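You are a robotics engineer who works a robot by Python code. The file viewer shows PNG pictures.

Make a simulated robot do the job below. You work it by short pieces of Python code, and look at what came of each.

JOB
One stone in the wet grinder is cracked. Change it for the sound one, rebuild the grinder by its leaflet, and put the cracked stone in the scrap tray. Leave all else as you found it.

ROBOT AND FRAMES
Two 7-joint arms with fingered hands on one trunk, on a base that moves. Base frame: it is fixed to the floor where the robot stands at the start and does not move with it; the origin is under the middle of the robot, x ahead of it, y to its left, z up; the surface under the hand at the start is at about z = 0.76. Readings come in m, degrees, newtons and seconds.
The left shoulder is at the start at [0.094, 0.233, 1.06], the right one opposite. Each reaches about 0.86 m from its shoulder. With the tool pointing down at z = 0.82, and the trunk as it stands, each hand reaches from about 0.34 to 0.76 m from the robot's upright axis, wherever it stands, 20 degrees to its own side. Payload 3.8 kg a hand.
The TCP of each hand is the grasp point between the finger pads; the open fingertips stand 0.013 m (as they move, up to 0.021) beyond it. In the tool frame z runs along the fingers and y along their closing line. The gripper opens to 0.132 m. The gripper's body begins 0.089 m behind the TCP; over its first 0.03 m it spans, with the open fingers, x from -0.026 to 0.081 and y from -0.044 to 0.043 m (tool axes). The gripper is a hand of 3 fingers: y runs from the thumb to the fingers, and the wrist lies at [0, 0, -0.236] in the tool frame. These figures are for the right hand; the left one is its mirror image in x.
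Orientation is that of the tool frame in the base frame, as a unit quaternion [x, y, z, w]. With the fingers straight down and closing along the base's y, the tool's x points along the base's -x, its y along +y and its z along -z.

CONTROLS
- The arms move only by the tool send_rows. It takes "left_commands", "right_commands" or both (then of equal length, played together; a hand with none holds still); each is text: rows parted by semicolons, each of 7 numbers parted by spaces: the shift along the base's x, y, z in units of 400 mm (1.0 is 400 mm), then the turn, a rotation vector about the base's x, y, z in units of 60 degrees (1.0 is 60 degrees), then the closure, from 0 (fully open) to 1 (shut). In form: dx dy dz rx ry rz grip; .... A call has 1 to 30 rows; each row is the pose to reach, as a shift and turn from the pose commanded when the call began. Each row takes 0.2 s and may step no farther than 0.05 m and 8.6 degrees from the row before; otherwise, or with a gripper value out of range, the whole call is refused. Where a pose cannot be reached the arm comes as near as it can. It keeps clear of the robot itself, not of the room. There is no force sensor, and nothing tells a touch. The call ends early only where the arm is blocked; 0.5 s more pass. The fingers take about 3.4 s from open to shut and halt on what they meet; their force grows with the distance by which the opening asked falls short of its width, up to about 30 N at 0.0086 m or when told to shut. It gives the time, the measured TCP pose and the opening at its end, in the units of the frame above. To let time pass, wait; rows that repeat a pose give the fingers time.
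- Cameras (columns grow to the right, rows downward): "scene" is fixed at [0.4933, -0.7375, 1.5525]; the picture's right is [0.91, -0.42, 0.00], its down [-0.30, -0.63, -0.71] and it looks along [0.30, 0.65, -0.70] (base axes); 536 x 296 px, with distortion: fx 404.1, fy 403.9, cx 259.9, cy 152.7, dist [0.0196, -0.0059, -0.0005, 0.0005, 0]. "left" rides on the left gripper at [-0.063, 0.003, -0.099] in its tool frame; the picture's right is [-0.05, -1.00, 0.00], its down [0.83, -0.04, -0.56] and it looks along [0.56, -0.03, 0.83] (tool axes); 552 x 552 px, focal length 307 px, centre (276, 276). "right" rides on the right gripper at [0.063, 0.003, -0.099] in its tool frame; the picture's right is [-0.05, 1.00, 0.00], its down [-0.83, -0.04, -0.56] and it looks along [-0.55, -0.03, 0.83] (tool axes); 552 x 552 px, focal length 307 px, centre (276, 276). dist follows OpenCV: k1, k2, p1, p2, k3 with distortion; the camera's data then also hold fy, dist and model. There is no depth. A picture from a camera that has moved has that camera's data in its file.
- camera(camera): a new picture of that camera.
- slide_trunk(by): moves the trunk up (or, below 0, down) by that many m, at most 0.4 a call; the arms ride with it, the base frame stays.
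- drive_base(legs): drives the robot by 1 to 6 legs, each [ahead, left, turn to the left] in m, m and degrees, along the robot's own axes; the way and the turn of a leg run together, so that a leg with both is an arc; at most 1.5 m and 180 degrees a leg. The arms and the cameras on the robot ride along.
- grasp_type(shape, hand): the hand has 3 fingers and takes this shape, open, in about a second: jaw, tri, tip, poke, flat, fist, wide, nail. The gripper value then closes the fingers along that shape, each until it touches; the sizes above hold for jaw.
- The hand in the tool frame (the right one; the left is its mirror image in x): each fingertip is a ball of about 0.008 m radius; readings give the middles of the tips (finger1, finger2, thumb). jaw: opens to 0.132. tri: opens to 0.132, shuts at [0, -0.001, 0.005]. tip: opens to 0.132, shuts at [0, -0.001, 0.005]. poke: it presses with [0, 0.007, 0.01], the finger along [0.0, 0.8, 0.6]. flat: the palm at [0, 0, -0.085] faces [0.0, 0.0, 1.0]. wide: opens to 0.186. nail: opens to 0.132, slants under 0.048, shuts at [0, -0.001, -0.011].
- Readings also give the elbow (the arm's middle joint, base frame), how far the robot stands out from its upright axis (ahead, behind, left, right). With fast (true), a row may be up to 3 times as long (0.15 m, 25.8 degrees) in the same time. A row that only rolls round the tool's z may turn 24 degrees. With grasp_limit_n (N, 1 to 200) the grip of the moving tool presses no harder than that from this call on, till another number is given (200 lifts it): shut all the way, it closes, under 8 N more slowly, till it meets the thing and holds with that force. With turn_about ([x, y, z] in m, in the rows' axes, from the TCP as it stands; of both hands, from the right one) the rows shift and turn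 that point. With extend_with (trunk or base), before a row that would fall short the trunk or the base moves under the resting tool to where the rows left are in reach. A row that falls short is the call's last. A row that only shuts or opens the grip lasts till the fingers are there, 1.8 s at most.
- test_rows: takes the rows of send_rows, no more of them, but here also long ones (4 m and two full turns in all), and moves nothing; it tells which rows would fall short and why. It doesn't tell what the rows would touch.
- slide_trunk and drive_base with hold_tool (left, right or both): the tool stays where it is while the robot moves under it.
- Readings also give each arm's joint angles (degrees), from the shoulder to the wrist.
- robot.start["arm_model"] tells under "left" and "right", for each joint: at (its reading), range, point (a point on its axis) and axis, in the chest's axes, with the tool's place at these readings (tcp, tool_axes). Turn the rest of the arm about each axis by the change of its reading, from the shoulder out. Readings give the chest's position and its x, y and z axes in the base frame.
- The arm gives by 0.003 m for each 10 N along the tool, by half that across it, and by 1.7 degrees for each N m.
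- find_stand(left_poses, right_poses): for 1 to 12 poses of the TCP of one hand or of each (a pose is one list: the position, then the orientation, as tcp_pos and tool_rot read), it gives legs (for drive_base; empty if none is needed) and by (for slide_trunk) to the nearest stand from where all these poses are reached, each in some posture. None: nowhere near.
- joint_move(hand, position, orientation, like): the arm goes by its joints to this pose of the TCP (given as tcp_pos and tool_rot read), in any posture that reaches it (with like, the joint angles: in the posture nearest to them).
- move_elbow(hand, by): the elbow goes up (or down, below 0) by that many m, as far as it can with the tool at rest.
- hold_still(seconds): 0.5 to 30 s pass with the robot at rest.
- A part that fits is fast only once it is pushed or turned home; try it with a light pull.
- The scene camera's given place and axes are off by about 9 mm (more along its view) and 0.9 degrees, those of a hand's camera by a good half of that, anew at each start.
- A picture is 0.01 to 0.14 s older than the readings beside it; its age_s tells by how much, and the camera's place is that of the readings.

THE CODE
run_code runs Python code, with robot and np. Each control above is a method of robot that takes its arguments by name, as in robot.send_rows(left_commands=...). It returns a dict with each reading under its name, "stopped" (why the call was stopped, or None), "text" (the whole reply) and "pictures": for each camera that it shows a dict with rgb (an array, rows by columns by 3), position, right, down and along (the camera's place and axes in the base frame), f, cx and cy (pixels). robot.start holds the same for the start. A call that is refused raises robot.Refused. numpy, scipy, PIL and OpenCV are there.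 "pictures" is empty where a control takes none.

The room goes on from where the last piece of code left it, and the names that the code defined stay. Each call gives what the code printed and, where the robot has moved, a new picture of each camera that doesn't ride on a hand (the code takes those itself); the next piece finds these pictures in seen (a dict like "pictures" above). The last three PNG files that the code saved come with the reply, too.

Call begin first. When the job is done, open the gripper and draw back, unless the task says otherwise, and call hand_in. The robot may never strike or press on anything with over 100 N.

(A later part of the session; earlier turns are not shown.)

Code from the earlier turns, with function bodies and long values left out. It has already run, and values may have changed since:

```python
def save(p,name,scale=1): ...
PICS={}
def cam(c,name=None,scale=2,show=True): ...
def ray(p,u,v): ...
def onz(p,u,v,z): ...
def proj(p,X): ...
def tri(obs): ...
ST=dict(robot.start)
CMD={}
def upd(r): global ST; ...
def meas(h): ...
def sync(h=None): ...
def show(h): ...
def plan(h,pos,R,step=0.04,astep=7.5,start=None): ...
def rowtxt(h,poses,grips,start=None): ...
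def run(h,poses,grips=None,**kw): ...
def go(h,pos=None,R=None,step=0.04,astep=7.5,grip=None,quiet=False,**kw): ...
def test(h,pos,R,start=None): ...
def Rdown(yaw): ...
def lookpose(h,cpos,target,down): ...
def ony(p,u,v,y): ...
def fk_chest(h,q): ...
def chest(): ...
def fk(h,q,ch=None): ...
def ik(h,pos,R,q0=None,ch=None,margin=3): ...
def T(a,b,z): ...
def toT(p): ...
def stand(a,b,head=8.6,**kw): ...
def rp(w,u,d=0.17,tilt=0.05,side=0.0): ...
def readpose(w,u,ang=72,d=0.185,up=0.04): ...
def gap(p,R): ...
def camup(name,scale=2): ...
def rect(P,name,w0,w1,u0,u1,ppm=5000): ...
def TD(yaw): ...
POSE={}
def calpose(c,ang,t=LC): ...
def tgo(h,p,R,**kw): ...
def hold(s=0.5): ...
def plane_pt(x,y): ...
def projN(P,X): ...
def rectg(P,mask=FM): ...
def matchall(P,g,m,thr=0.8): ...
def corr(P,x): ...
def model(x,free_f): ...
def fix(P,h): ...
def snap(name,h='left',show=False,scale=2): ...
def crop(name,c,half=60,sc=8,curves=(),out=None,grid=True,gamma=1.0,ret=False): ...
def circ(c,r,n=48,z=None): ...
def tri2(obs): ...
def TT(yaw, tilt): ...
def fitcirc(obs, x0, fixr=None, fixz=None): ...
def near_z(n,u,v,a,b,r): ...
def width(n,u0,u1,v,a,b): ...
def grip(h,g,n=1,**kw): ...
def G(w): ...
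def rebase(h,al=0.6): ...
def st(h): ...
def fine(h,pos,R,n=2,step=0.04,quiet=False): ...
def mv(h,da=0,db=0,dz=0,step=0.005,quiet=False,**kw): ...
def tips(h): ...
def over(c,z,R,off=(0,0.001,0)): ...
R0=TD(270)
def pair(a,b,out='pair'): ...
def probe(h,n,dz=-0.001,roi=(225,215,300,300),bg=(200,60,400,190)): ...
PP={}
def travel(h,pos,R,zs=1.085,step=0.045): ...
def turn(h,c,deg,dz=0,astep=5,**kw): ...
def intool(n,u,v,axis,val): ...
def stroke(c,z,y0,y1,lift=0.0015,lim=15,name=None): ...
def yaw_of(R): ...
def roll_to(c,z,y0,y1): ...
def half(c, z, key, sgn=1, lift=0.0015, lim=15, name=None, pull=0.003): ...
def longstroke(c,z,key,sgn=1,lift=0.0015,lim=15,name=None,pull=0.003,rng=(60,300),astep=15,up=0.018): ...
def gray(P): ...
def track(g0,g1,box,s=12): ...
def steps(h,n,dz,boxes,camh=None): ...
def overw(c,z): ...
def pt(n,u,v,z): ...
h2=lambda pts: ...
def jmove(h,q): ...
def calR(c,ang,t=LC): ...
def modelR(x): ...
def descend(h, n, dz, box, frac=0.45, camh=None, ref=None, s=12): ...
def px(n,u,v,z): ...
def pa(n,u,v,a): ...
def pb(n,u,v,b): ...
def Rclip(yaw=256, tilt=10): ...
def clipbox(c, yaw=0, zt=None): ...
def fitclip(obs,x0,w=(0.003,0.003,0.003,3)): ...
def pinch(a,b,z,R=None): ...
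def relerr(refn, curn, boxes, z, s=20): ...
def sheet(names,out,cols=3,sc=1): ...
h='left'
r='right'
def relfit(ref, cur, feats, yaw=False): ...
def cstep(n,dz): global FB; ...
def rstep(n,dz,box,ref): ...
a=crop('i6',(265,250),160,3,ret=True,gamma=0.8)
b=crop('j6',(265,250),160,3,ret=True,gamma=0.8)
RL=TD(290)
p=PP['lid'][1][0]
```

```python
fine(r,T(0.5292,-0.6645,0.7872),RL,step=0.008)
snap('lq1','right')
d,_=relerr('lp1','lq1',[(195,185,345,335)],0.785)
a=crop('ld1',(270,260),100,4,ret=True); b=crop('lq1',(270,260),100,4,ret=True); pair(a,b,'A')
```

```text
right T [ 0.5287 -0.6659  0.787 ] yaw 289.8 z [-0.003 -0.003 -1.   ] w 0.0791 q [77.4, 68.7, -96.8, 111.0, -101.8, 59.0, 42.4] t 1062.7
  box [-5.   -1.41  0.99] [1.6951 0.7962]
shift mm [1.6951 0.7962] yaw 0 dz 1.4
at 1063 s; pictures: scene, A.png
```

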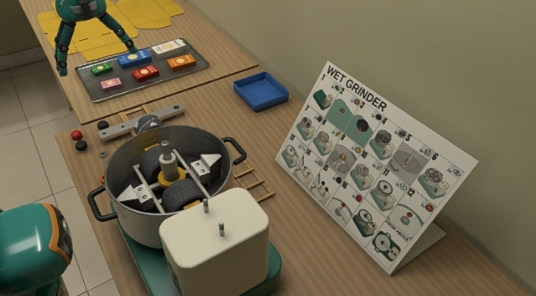

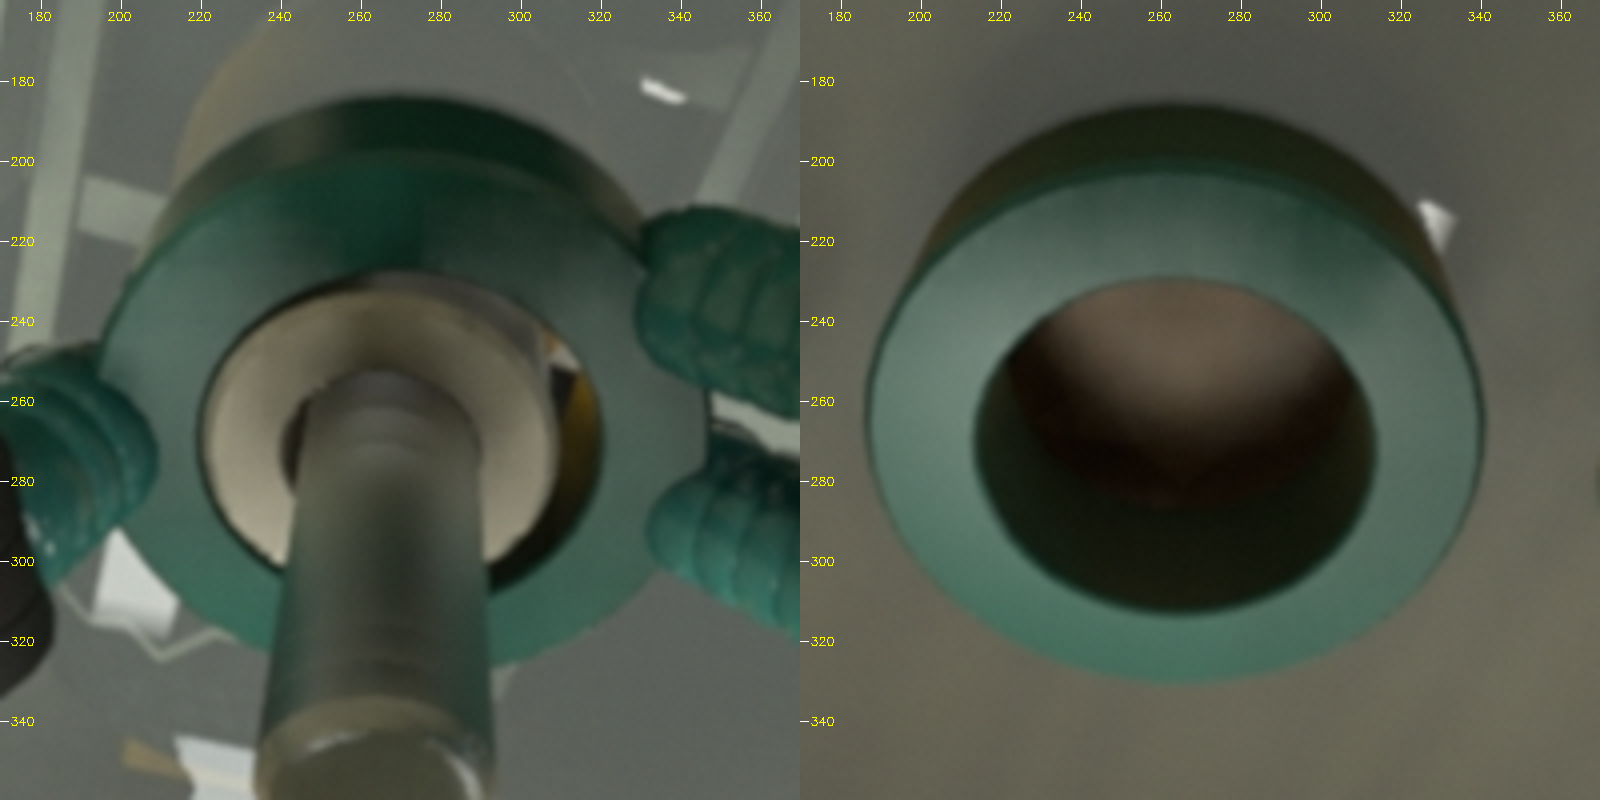

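```python
mv(r,da=0.0019,db=0.0015)
print(grip(r,1.0,2,grasp_limit_n=22)[0])
snap('lq2','right')
mv(r,dz=0.015,step=0.004)
snap('lq3','right')
sheet(['lp0','lq2','lq3'],'A')
print(track(gray(PICS['lp0']),gray(PICS['lq3']),(205,185,330,325),10), track(gray(PICS['lp0']),gray(PICS['lq3']),(180,400,360,440),10))
```

```text
right T [ 0.5312 -0.6632  0.7883] yaw 289.9 z [-0.001 -0.002 -1.   ] w 0.0791 q [77.4, 68.4, -96.6, 110.6, -101.6, 59.1, 42.2] t 1063.3
0.049
right T [ 0.5296 -0.6652  0.802 ] yaw 289.9 z [-0.001 -0.002 -1.   ] w 0.049 q [80.1, 70.0, -97.3, 112.7, -100.2, 59.7, 42.5] t 1066.4
[1.42 0.42 0.96] [ 4.99 -1.58  0.99]
at 1066 s; pictures: scene, A.png
```

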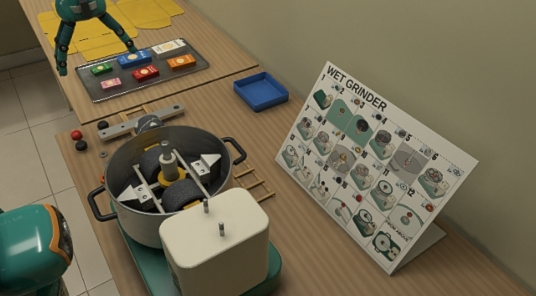

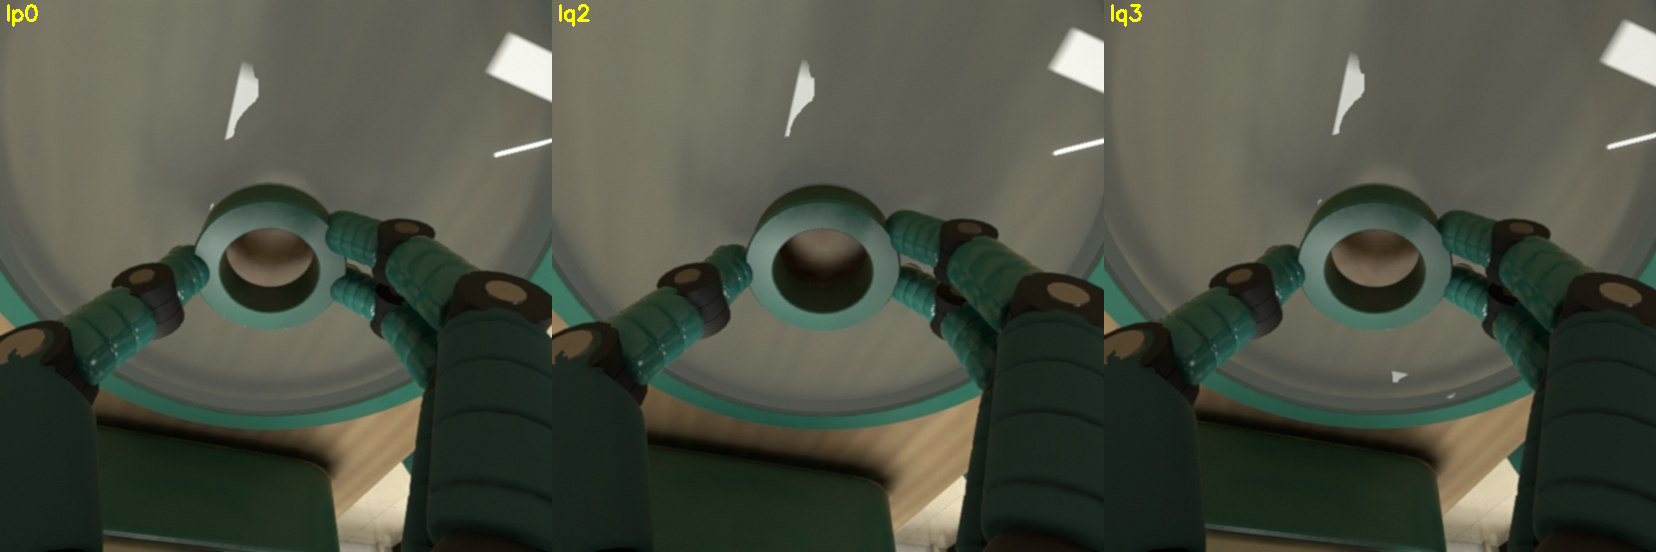

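```python
w,t=grip(r,1.0,2,grasp_limit_n=26); print(w,t)
snap('lq4','right')
a=crop('lp0',(270,260),100,4,ret=True); b=crop('lq4',(270,260),100,4,ret=True); pair(a,b,'A')
```

```text
0.0487 [[ 0.0127  0.0317  0.0053]
 [-0.0117  0.034   0.0052]
 [ 0.0002 -0.0323  0.0037]]
at 1067 s; pictures: scene, A.png
```

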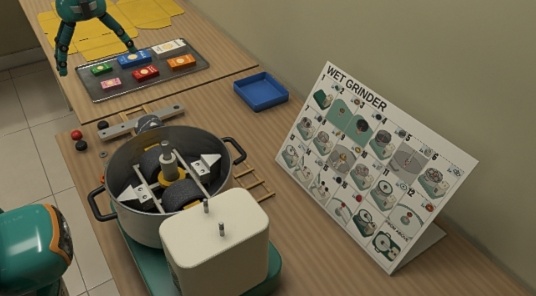

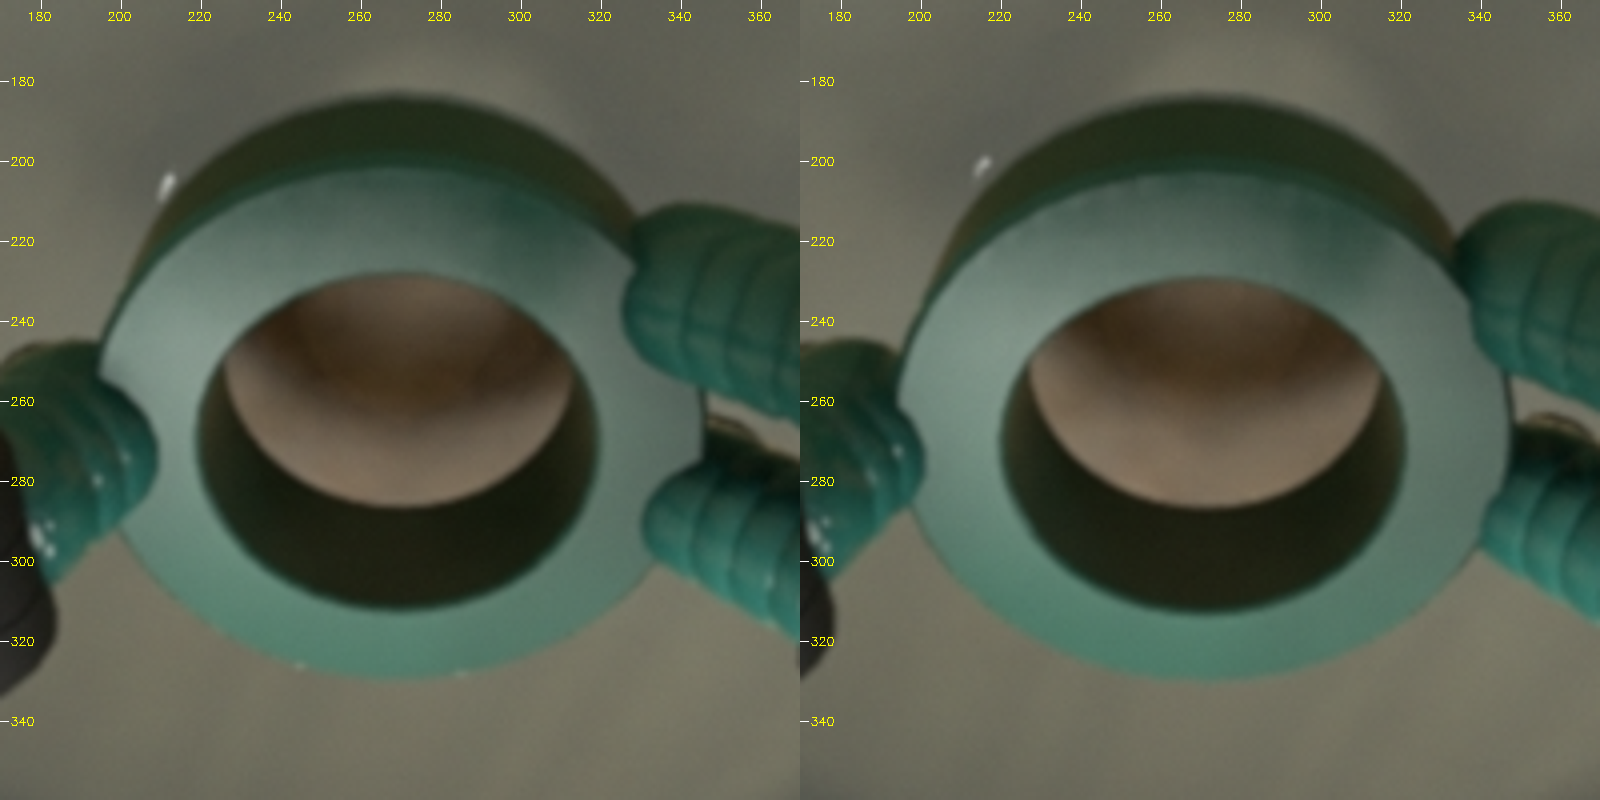

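```python
mv(r,dz=0.10,step=0.02)
snap('lq5','right'); t=track(gray(PICS['lq4']),gray(PICS['lq5']),(205,200,335,328),10); print(t)
if np.hypot(t[0],t[1])<2:
    mv(r,dz=1.096-CMD[r][0][2],step=0.025)
    snap('lq5','right'); t=track(gray(PICS['lq4']),gray(PICS['lq5']),(205,200,335,328),10); print(t)
    if np.hypot(t[0],t[1])<2:
        go(r,T(0.5342,-0.2258,1.096),RL,step=0.025,quiet=True)
        fine(r,T(0.5342,-0.2258,1.079),RL,step=0.01)
snap('lq6','right'); snap('lq6l')
sheet(['ld6','lq6','lq6l'],'A')
```

```text
right T [ 0.5309 -0.663   0.902 ] yaw 289.9 z [-0.001 -0.002 -1.   ] w 0.0489 q [89.8, 77.6, -92.8, 119.0, -89.2, 68.9, 39.7] t 1068.3
[0.37 0.24 0.84]
right T [ 0.5285 -0.6635  1.0962] yaw 289.9 z [-0.001 -0.002 -1.   ] w 0.0486 q [107.2, 83.4, -80.8, 114.4, -68.0, 91.5, 34.1] t 1070.4
[0.22 0.32 0.74]
right T [ 0.5346 -0.2257  1.0789] yaw 289.9 z [-0.001 -0.002 -1.   ] w 0.0486 q [122.0, 9.9, -81.6, 63.9, -66.0, 88.2, 58.7] t 1075.7
at 1076 s; pictures: scene, A.png
```

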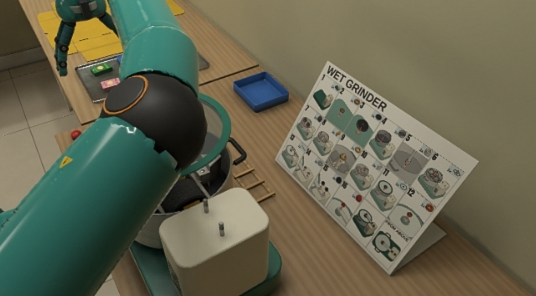

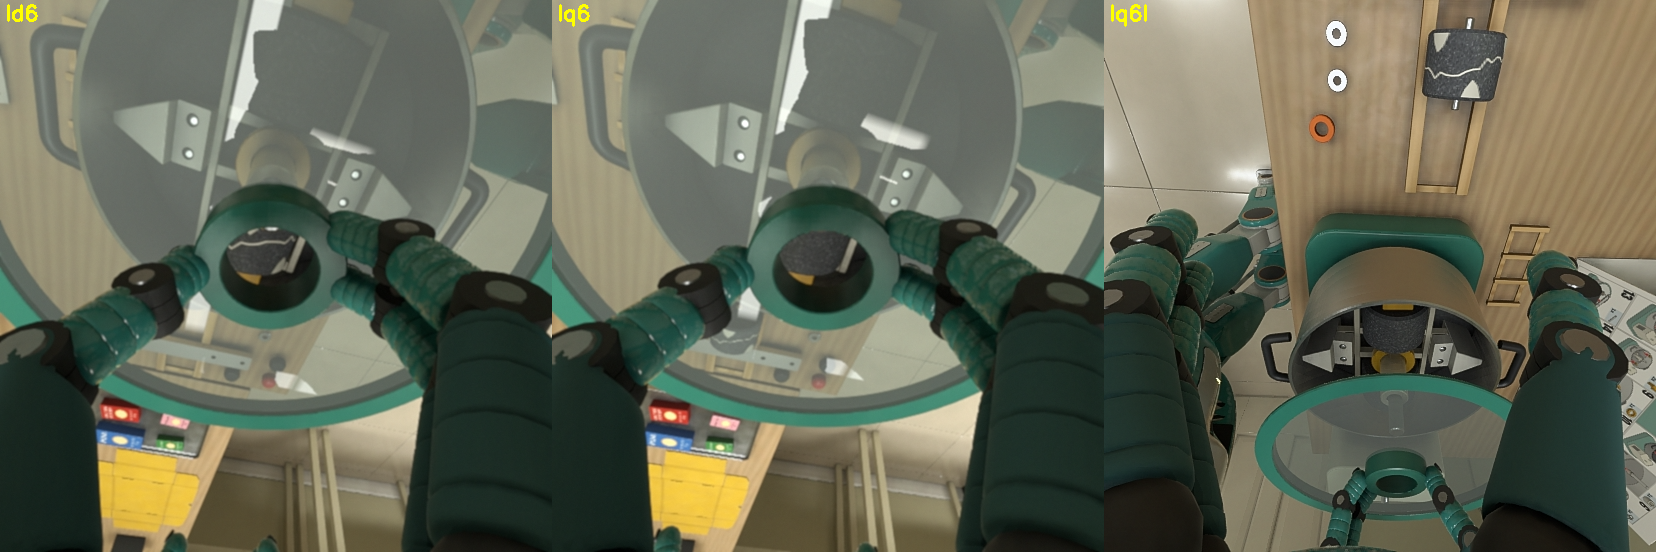

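```python
fine(r,T(0.5342,-0.2258,1.0495),RL,step=0.008); snap('lq7','right')
a=crop('ld5',(270,260),60,7,ret=True,gamma=0.8); b=crop('lq7',(270,260),60,7,ret=True,gamma=0.8); pair(a,b,'A')
fine(r,T(0.5342,-0.2258,1.017),RL,step=0.008); snap('lq8','right')
a=crop('ld4',(270,260),60,7,ret=True,gamma=0.8); b=crop('lq8',(270,260),60,7,ret=True,gamma=0.8); pair(a,b,'B')
sheet(['ld4','lq8'],'C',cols=2,sc=1.5)
```

```text
right T [ 0.536  -0.2252  1.0488] yaw 289.9 z [-0.001 -0.002 -1.   ] w 0.0486 q [119.7, 9.1, -83.2, 65.1, -67.6, 85.5, 59.4] t 1077.8
right T [ 0.5355 -0.226   1.0165] yaw 290.1 z [ 0.004  0.005 -1.   ] w 0.0486 q [117.0, 8.9, -85.1, 67.9, -69.9, 81.8, 61.1] t 1080.1
at 1080 s; pictures: scene, A.png, B.png, C.png
```

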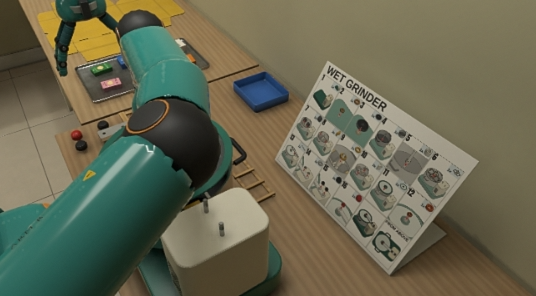

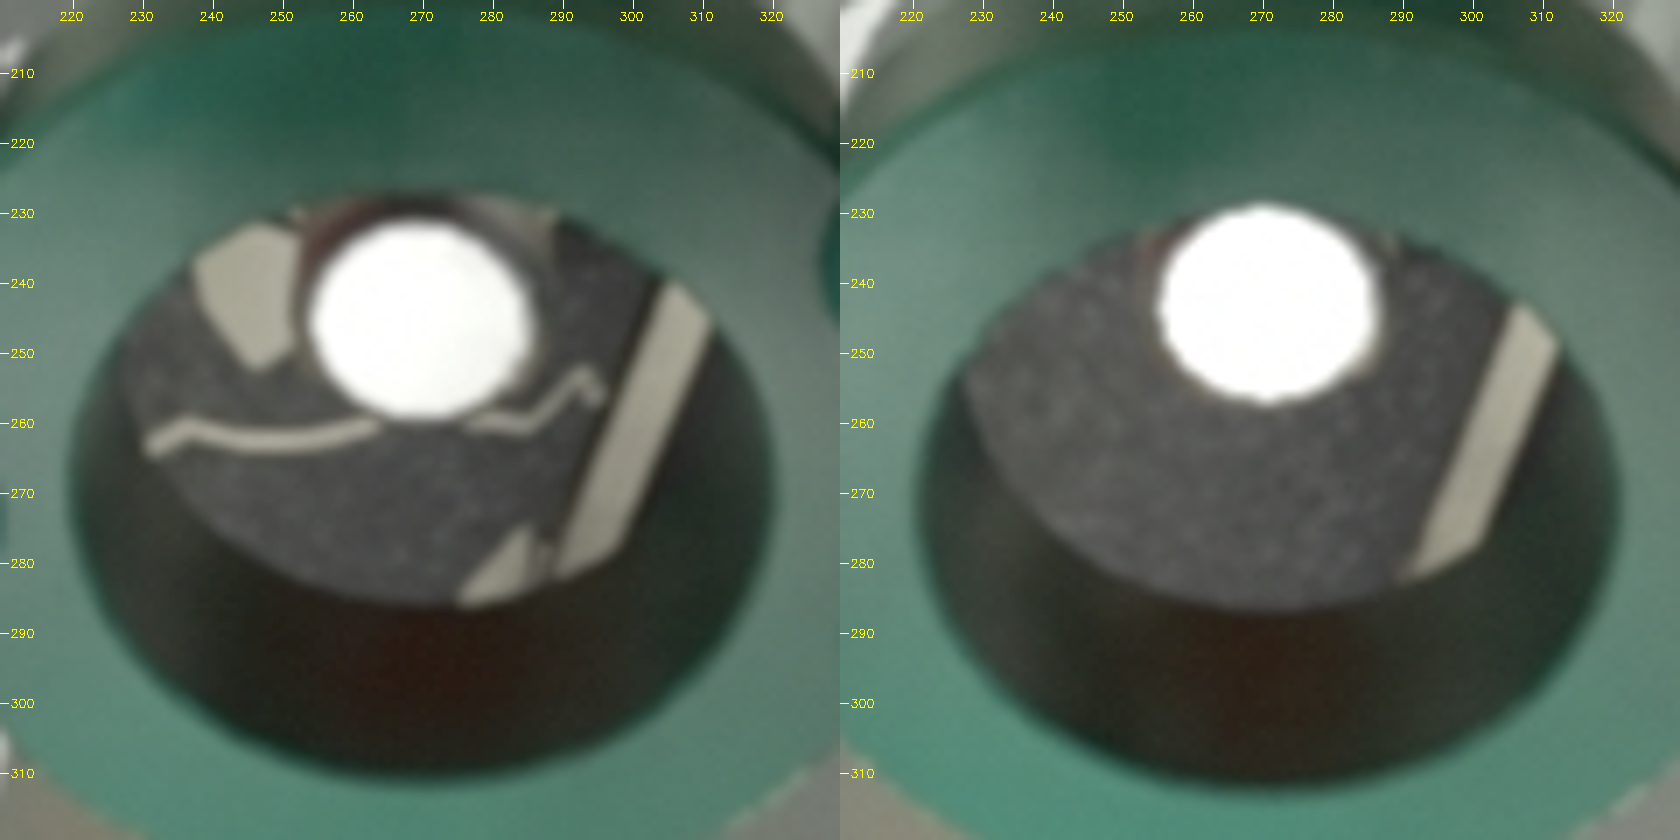

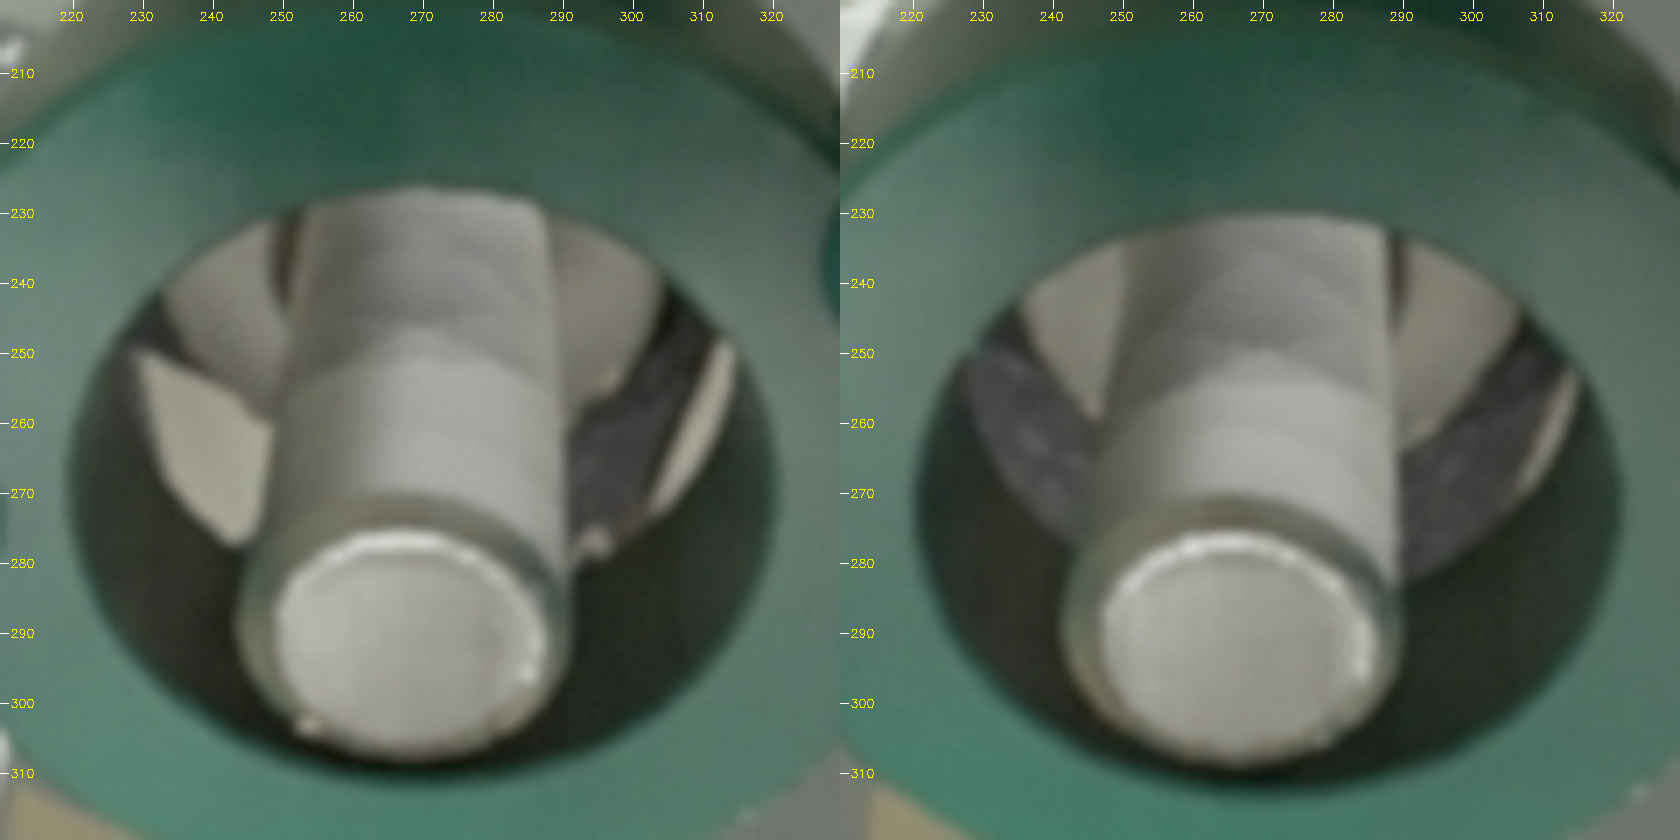

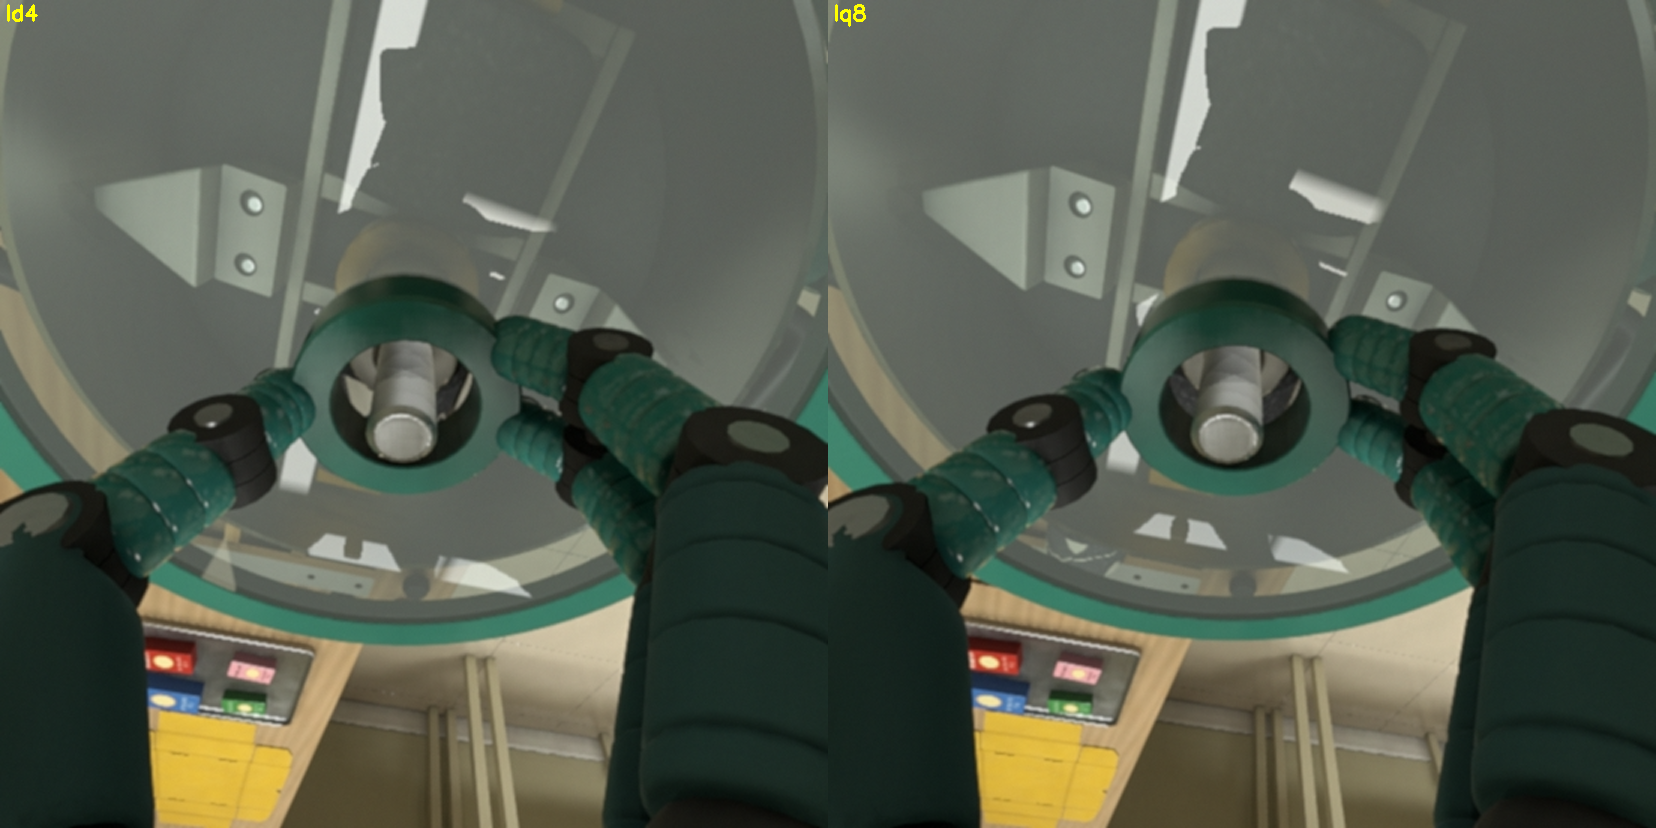

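```python
go(r,CMD[r][0]+T(0.0005,0,-0.004),TT(290,-1.0),quiet=True)
snap('lq9','right')
def lstep(n,dz):
    gc=gray(PICS['lq9']); g=gray(snap('pr','right'))
    for i in range(n):
        mv(r,dz=dz,quiet=True); g1=gray(snap('pr','right'))
        print('cmd %.4f meas %.4f w %.4f'%(CMD[r][0][2],ST[r+'_tcp_pos'][2],ST[r+'_gripper_width']),'hub',track(gc,g1,(215,180,325,225),8),'edge',track(gc,g1,(215,405,325,440),8),'bg',track(g,g1,(110,110,190,215),10)); g=g1
lstep(6,-0.003)
snap('lq10','right'); snap('lq10l')
sheet(['ld2','lq10','lq10l'],'A')
```

```text
cmd 1.0100 meas 1.0092 w 0.0486 hub [0.07 0.08 1.  ] edge [0.32 0.09 1.  ] bg [-0.53  1.02  0.99]
cmd 1.0070 meas 1.0063 w 0.0486 hub [0.17 0.13 0.99] edge [ 0.72 -0.03  0.99] bg [-1.71  2.15  0.99]
cmd 1.0040 meas 1.0031 w 0.0486 hub [0.18 0.2  0.99] edge [1.05 0.23 0.98] bg [-1.74  1.46  0.98]
cmd 1.0010 meas 1.0012 w 0.0486 hub [0.17 0.21 0.99] edge [1.27 0.18 0.98] bg [-0.97  1.03  0.99]
cmd 0.9980 meas 0.9982 w 0.0486 hub [0.14 0.17 0.99] edge [1.59 0.21 0.97] bg [-2.96  2.21  0.98]
cmd 0.9950 meas 0.9949 w 0.0486 hub [0.08 0.14 0.98] edge [1.72 0.3  0.97] bg [-1.69  0.95  0.98]
at 1084 s; pictures: scene, A.png
```

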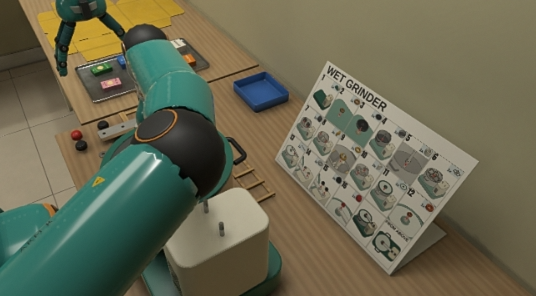

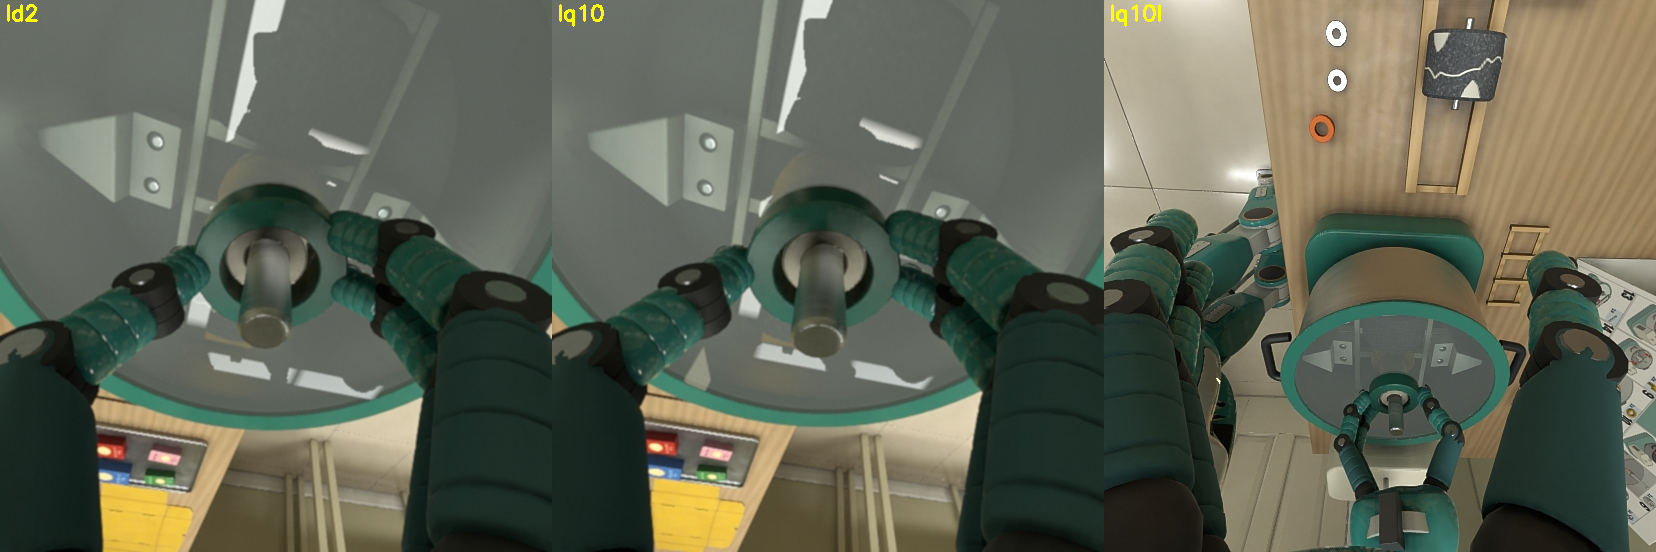

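```python
lstep(6,-0.002)
snap('lq11','right'); snap('lq11l')
a=crop('ld1',(270,280),100,4,ret=True,gamma=0.8); b=crop('lq11',(270,280),100,4,ret=True,gamma=0.8); pair(a,b,'A'); st(r)
```

```text
cmd 0.9930 meas 0.9932 w 0.0486 hub [0.24 0.37 0.97] edge [1.72 1.47 0.97] bg [-0.96  0.88  0.99]
cmd 0.9910 meas 0.9909 w 0.0486 hub [0.14 0.43 0.95] edge [1.05 3.65 0.98] bg [-0.92  1.27  0.99]
cmd 0.9890 meas 0.9911 w 0.0486 hub [0.26 0.51 0.95] edge [1.35 3.14 0.99] bg [-0.21  0.95  0.99]
cmd 0.9870 meas 0.9909 w 0.0486 hub [0.16 0.54 0.95] edge [1.39 3.06 0.99] bg [-0.32  0.38  0.99]
cmd 0.9850 meas 0.9877 w 0.0485 hub [-0.15  0.35  0.97] edge [ 2.84 -0.36  0.94] bg [-3.36  1.26  0.98]
cmd 0.9830 meas 0.9875 w 0.0485 hub [-0.17  0.58  0.97] edge [ 3.02 -0.13  0.95] bg [0.02 0.06 1.  ]
right T [ 0.536  -0.2258  0.9875] yaw 290.0 z [-0.006  0.021 -1.   ] w 0.0485 q [114.1, 8.4, -86.5, 68.6, -71.5, 78.8, 61.3] t 1086.9
at 1087 s; pictures: scene, A.png
```

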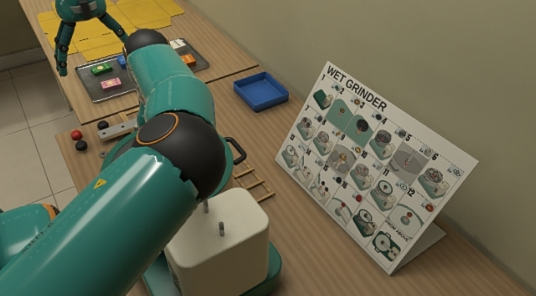

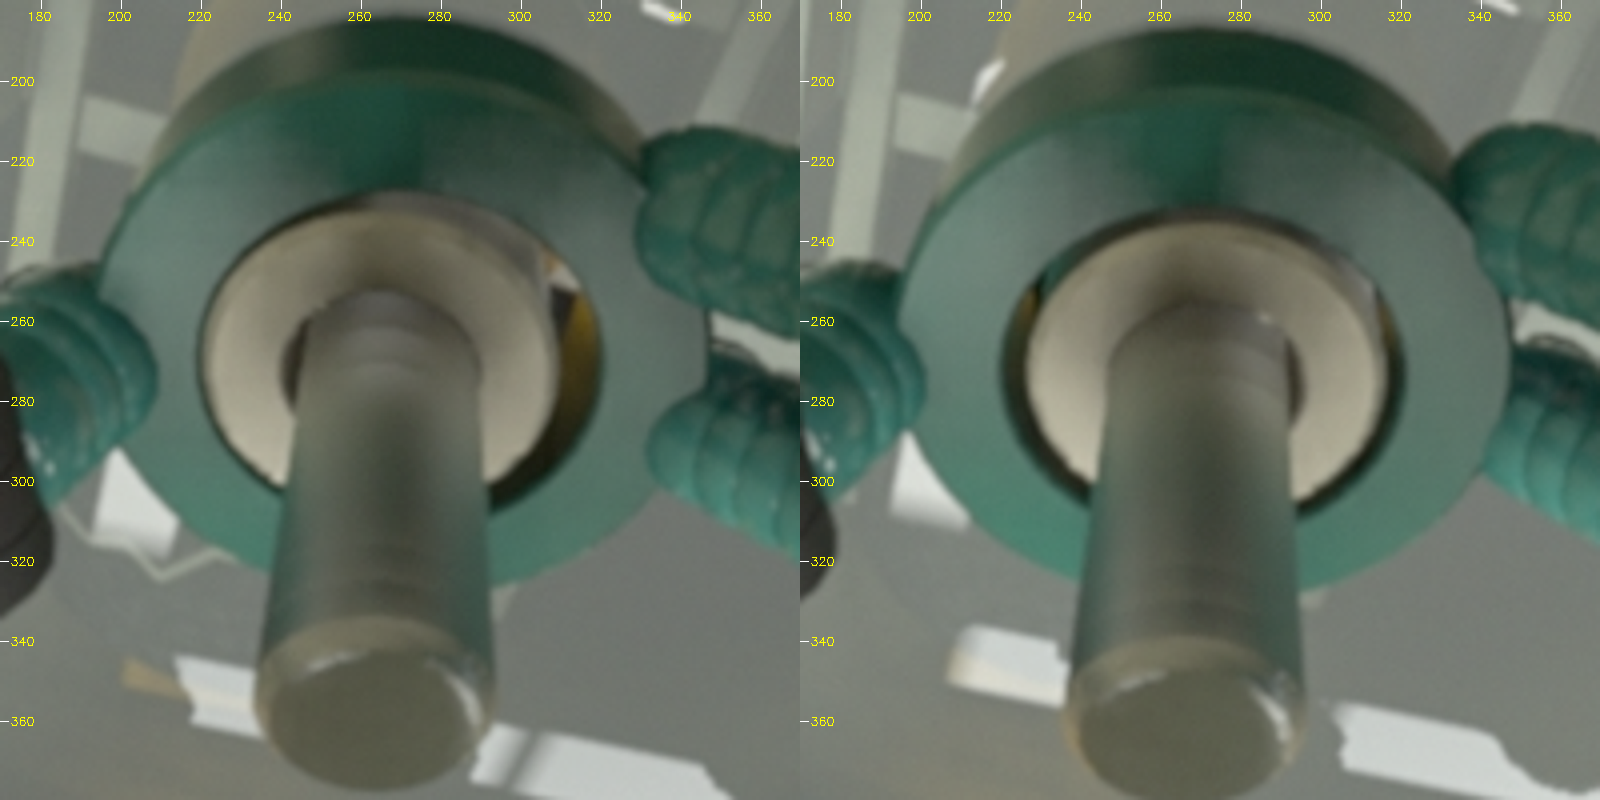

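```python
mv(r,dz=0.004,quiet=True)
grip(r,G(0.08),2); rebase(r)
go(r,T(0.5341,-0.227,1.0397),RL,step=0.012,quiet=True); fine(r,T(0.5341,-0.227,1.0397),RL)
snap('lq12','right')
sheet(['ld0','lq12'],'A',cols=2,sc=1.5)
mv(r,dz=0.06,step=0.03,quiet=True)
travel(r,T(0.50,-0.70,1.10),TD(290),zs=1.10)
fine(h,POSE['lid0'][1],R0); snap('lq13l')
a=crop('lid0',(290,370),130,3,ret=True,gamma=0.8); b=crop('lq13l',(290,370),130,3,ret=True,gamma=0.8); pair(a,b,'B')
for n in ['x1','x2','x3','x4','x5','sp0','sp1','sp2','sp3','sp4','sp5']:
    hh,pp,RR=POSE[n]; M=RR.as_matrix(); x=toT(M[:,0]); print(n,hh,np.round(toT(pp),4),'yaw %.1f'%(np.degrees(np.arctan2(x[1],x[0]))%360),np.round(toT(M[:,2]),3))
sheet(['x5','sp1','sp2','sp3','sp4','sp5'],'C')
```

```text
right T [ 0.534  -0.2268  1.0384] yaw 290.0 z [ 0.003 -0.005 -1.   ] w 0.0789 q [118.9, 9.2, -83.7, 66.4, -68.5, 84.5, 60.1] t 1091.6
left T [0.501  0.0203 1.1003] yaw 270.0 z [ 0.001 -0.004 -1.   ] w 0.1319 q [93.2, 103.1, -71.0, 109.9, -69.8, 95.8, 29.0] t 1097.3
x1 left [ 0.5345 -0.3959  1.0582] yaw 300.2 [ 0.003  0.001 -1.   ]
x2 left [ 0.5333 -0.4494  1.0893] yaw 340.0 [-0.002  0.    -1.   ]
x3 left [0.43   0.0143 0.78  ] yaw 269.9 [ 0.003  0.003 -1.   ]
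x4 left [0.4306 0.0139 0.7751] yaw 269.9 [ 0.003  0.003 -1.   ]
x5 left [0.4301 0.0146 0.7749] yaw 269.9 [ 0.002  0.004 -1.   ]
sp0 left [ 0.5347 -0.2275  1.0347] yaw 270.3 [ 0.006  0.005 -1.   ]
sp1 left [ 0.5349 -0.2268  1.0032] yaw 269.8 [-0.    -0.003 -1.   ]
sp2 left [ 0.5351 -0.2271  1.0117] yaw 270.3 [-0.002 -0.001 -1.   ]
sp3 left [ 0.5354 -0.2251  1.0256] yaw 270.3 [-0.002 -0.001 -1.   ]
sp4 left [ 0.5364 -0.2263  1.0354] yaw 270.3 [-0.002 -0.001 -1.   ]
sp5 left [ 0.5352 -0.2273  1.0488] yaw 270.3 [-0.002 -0.001 -1.   ]
at 1097 s; pictures: scene, A.png, B.png, C.png
```

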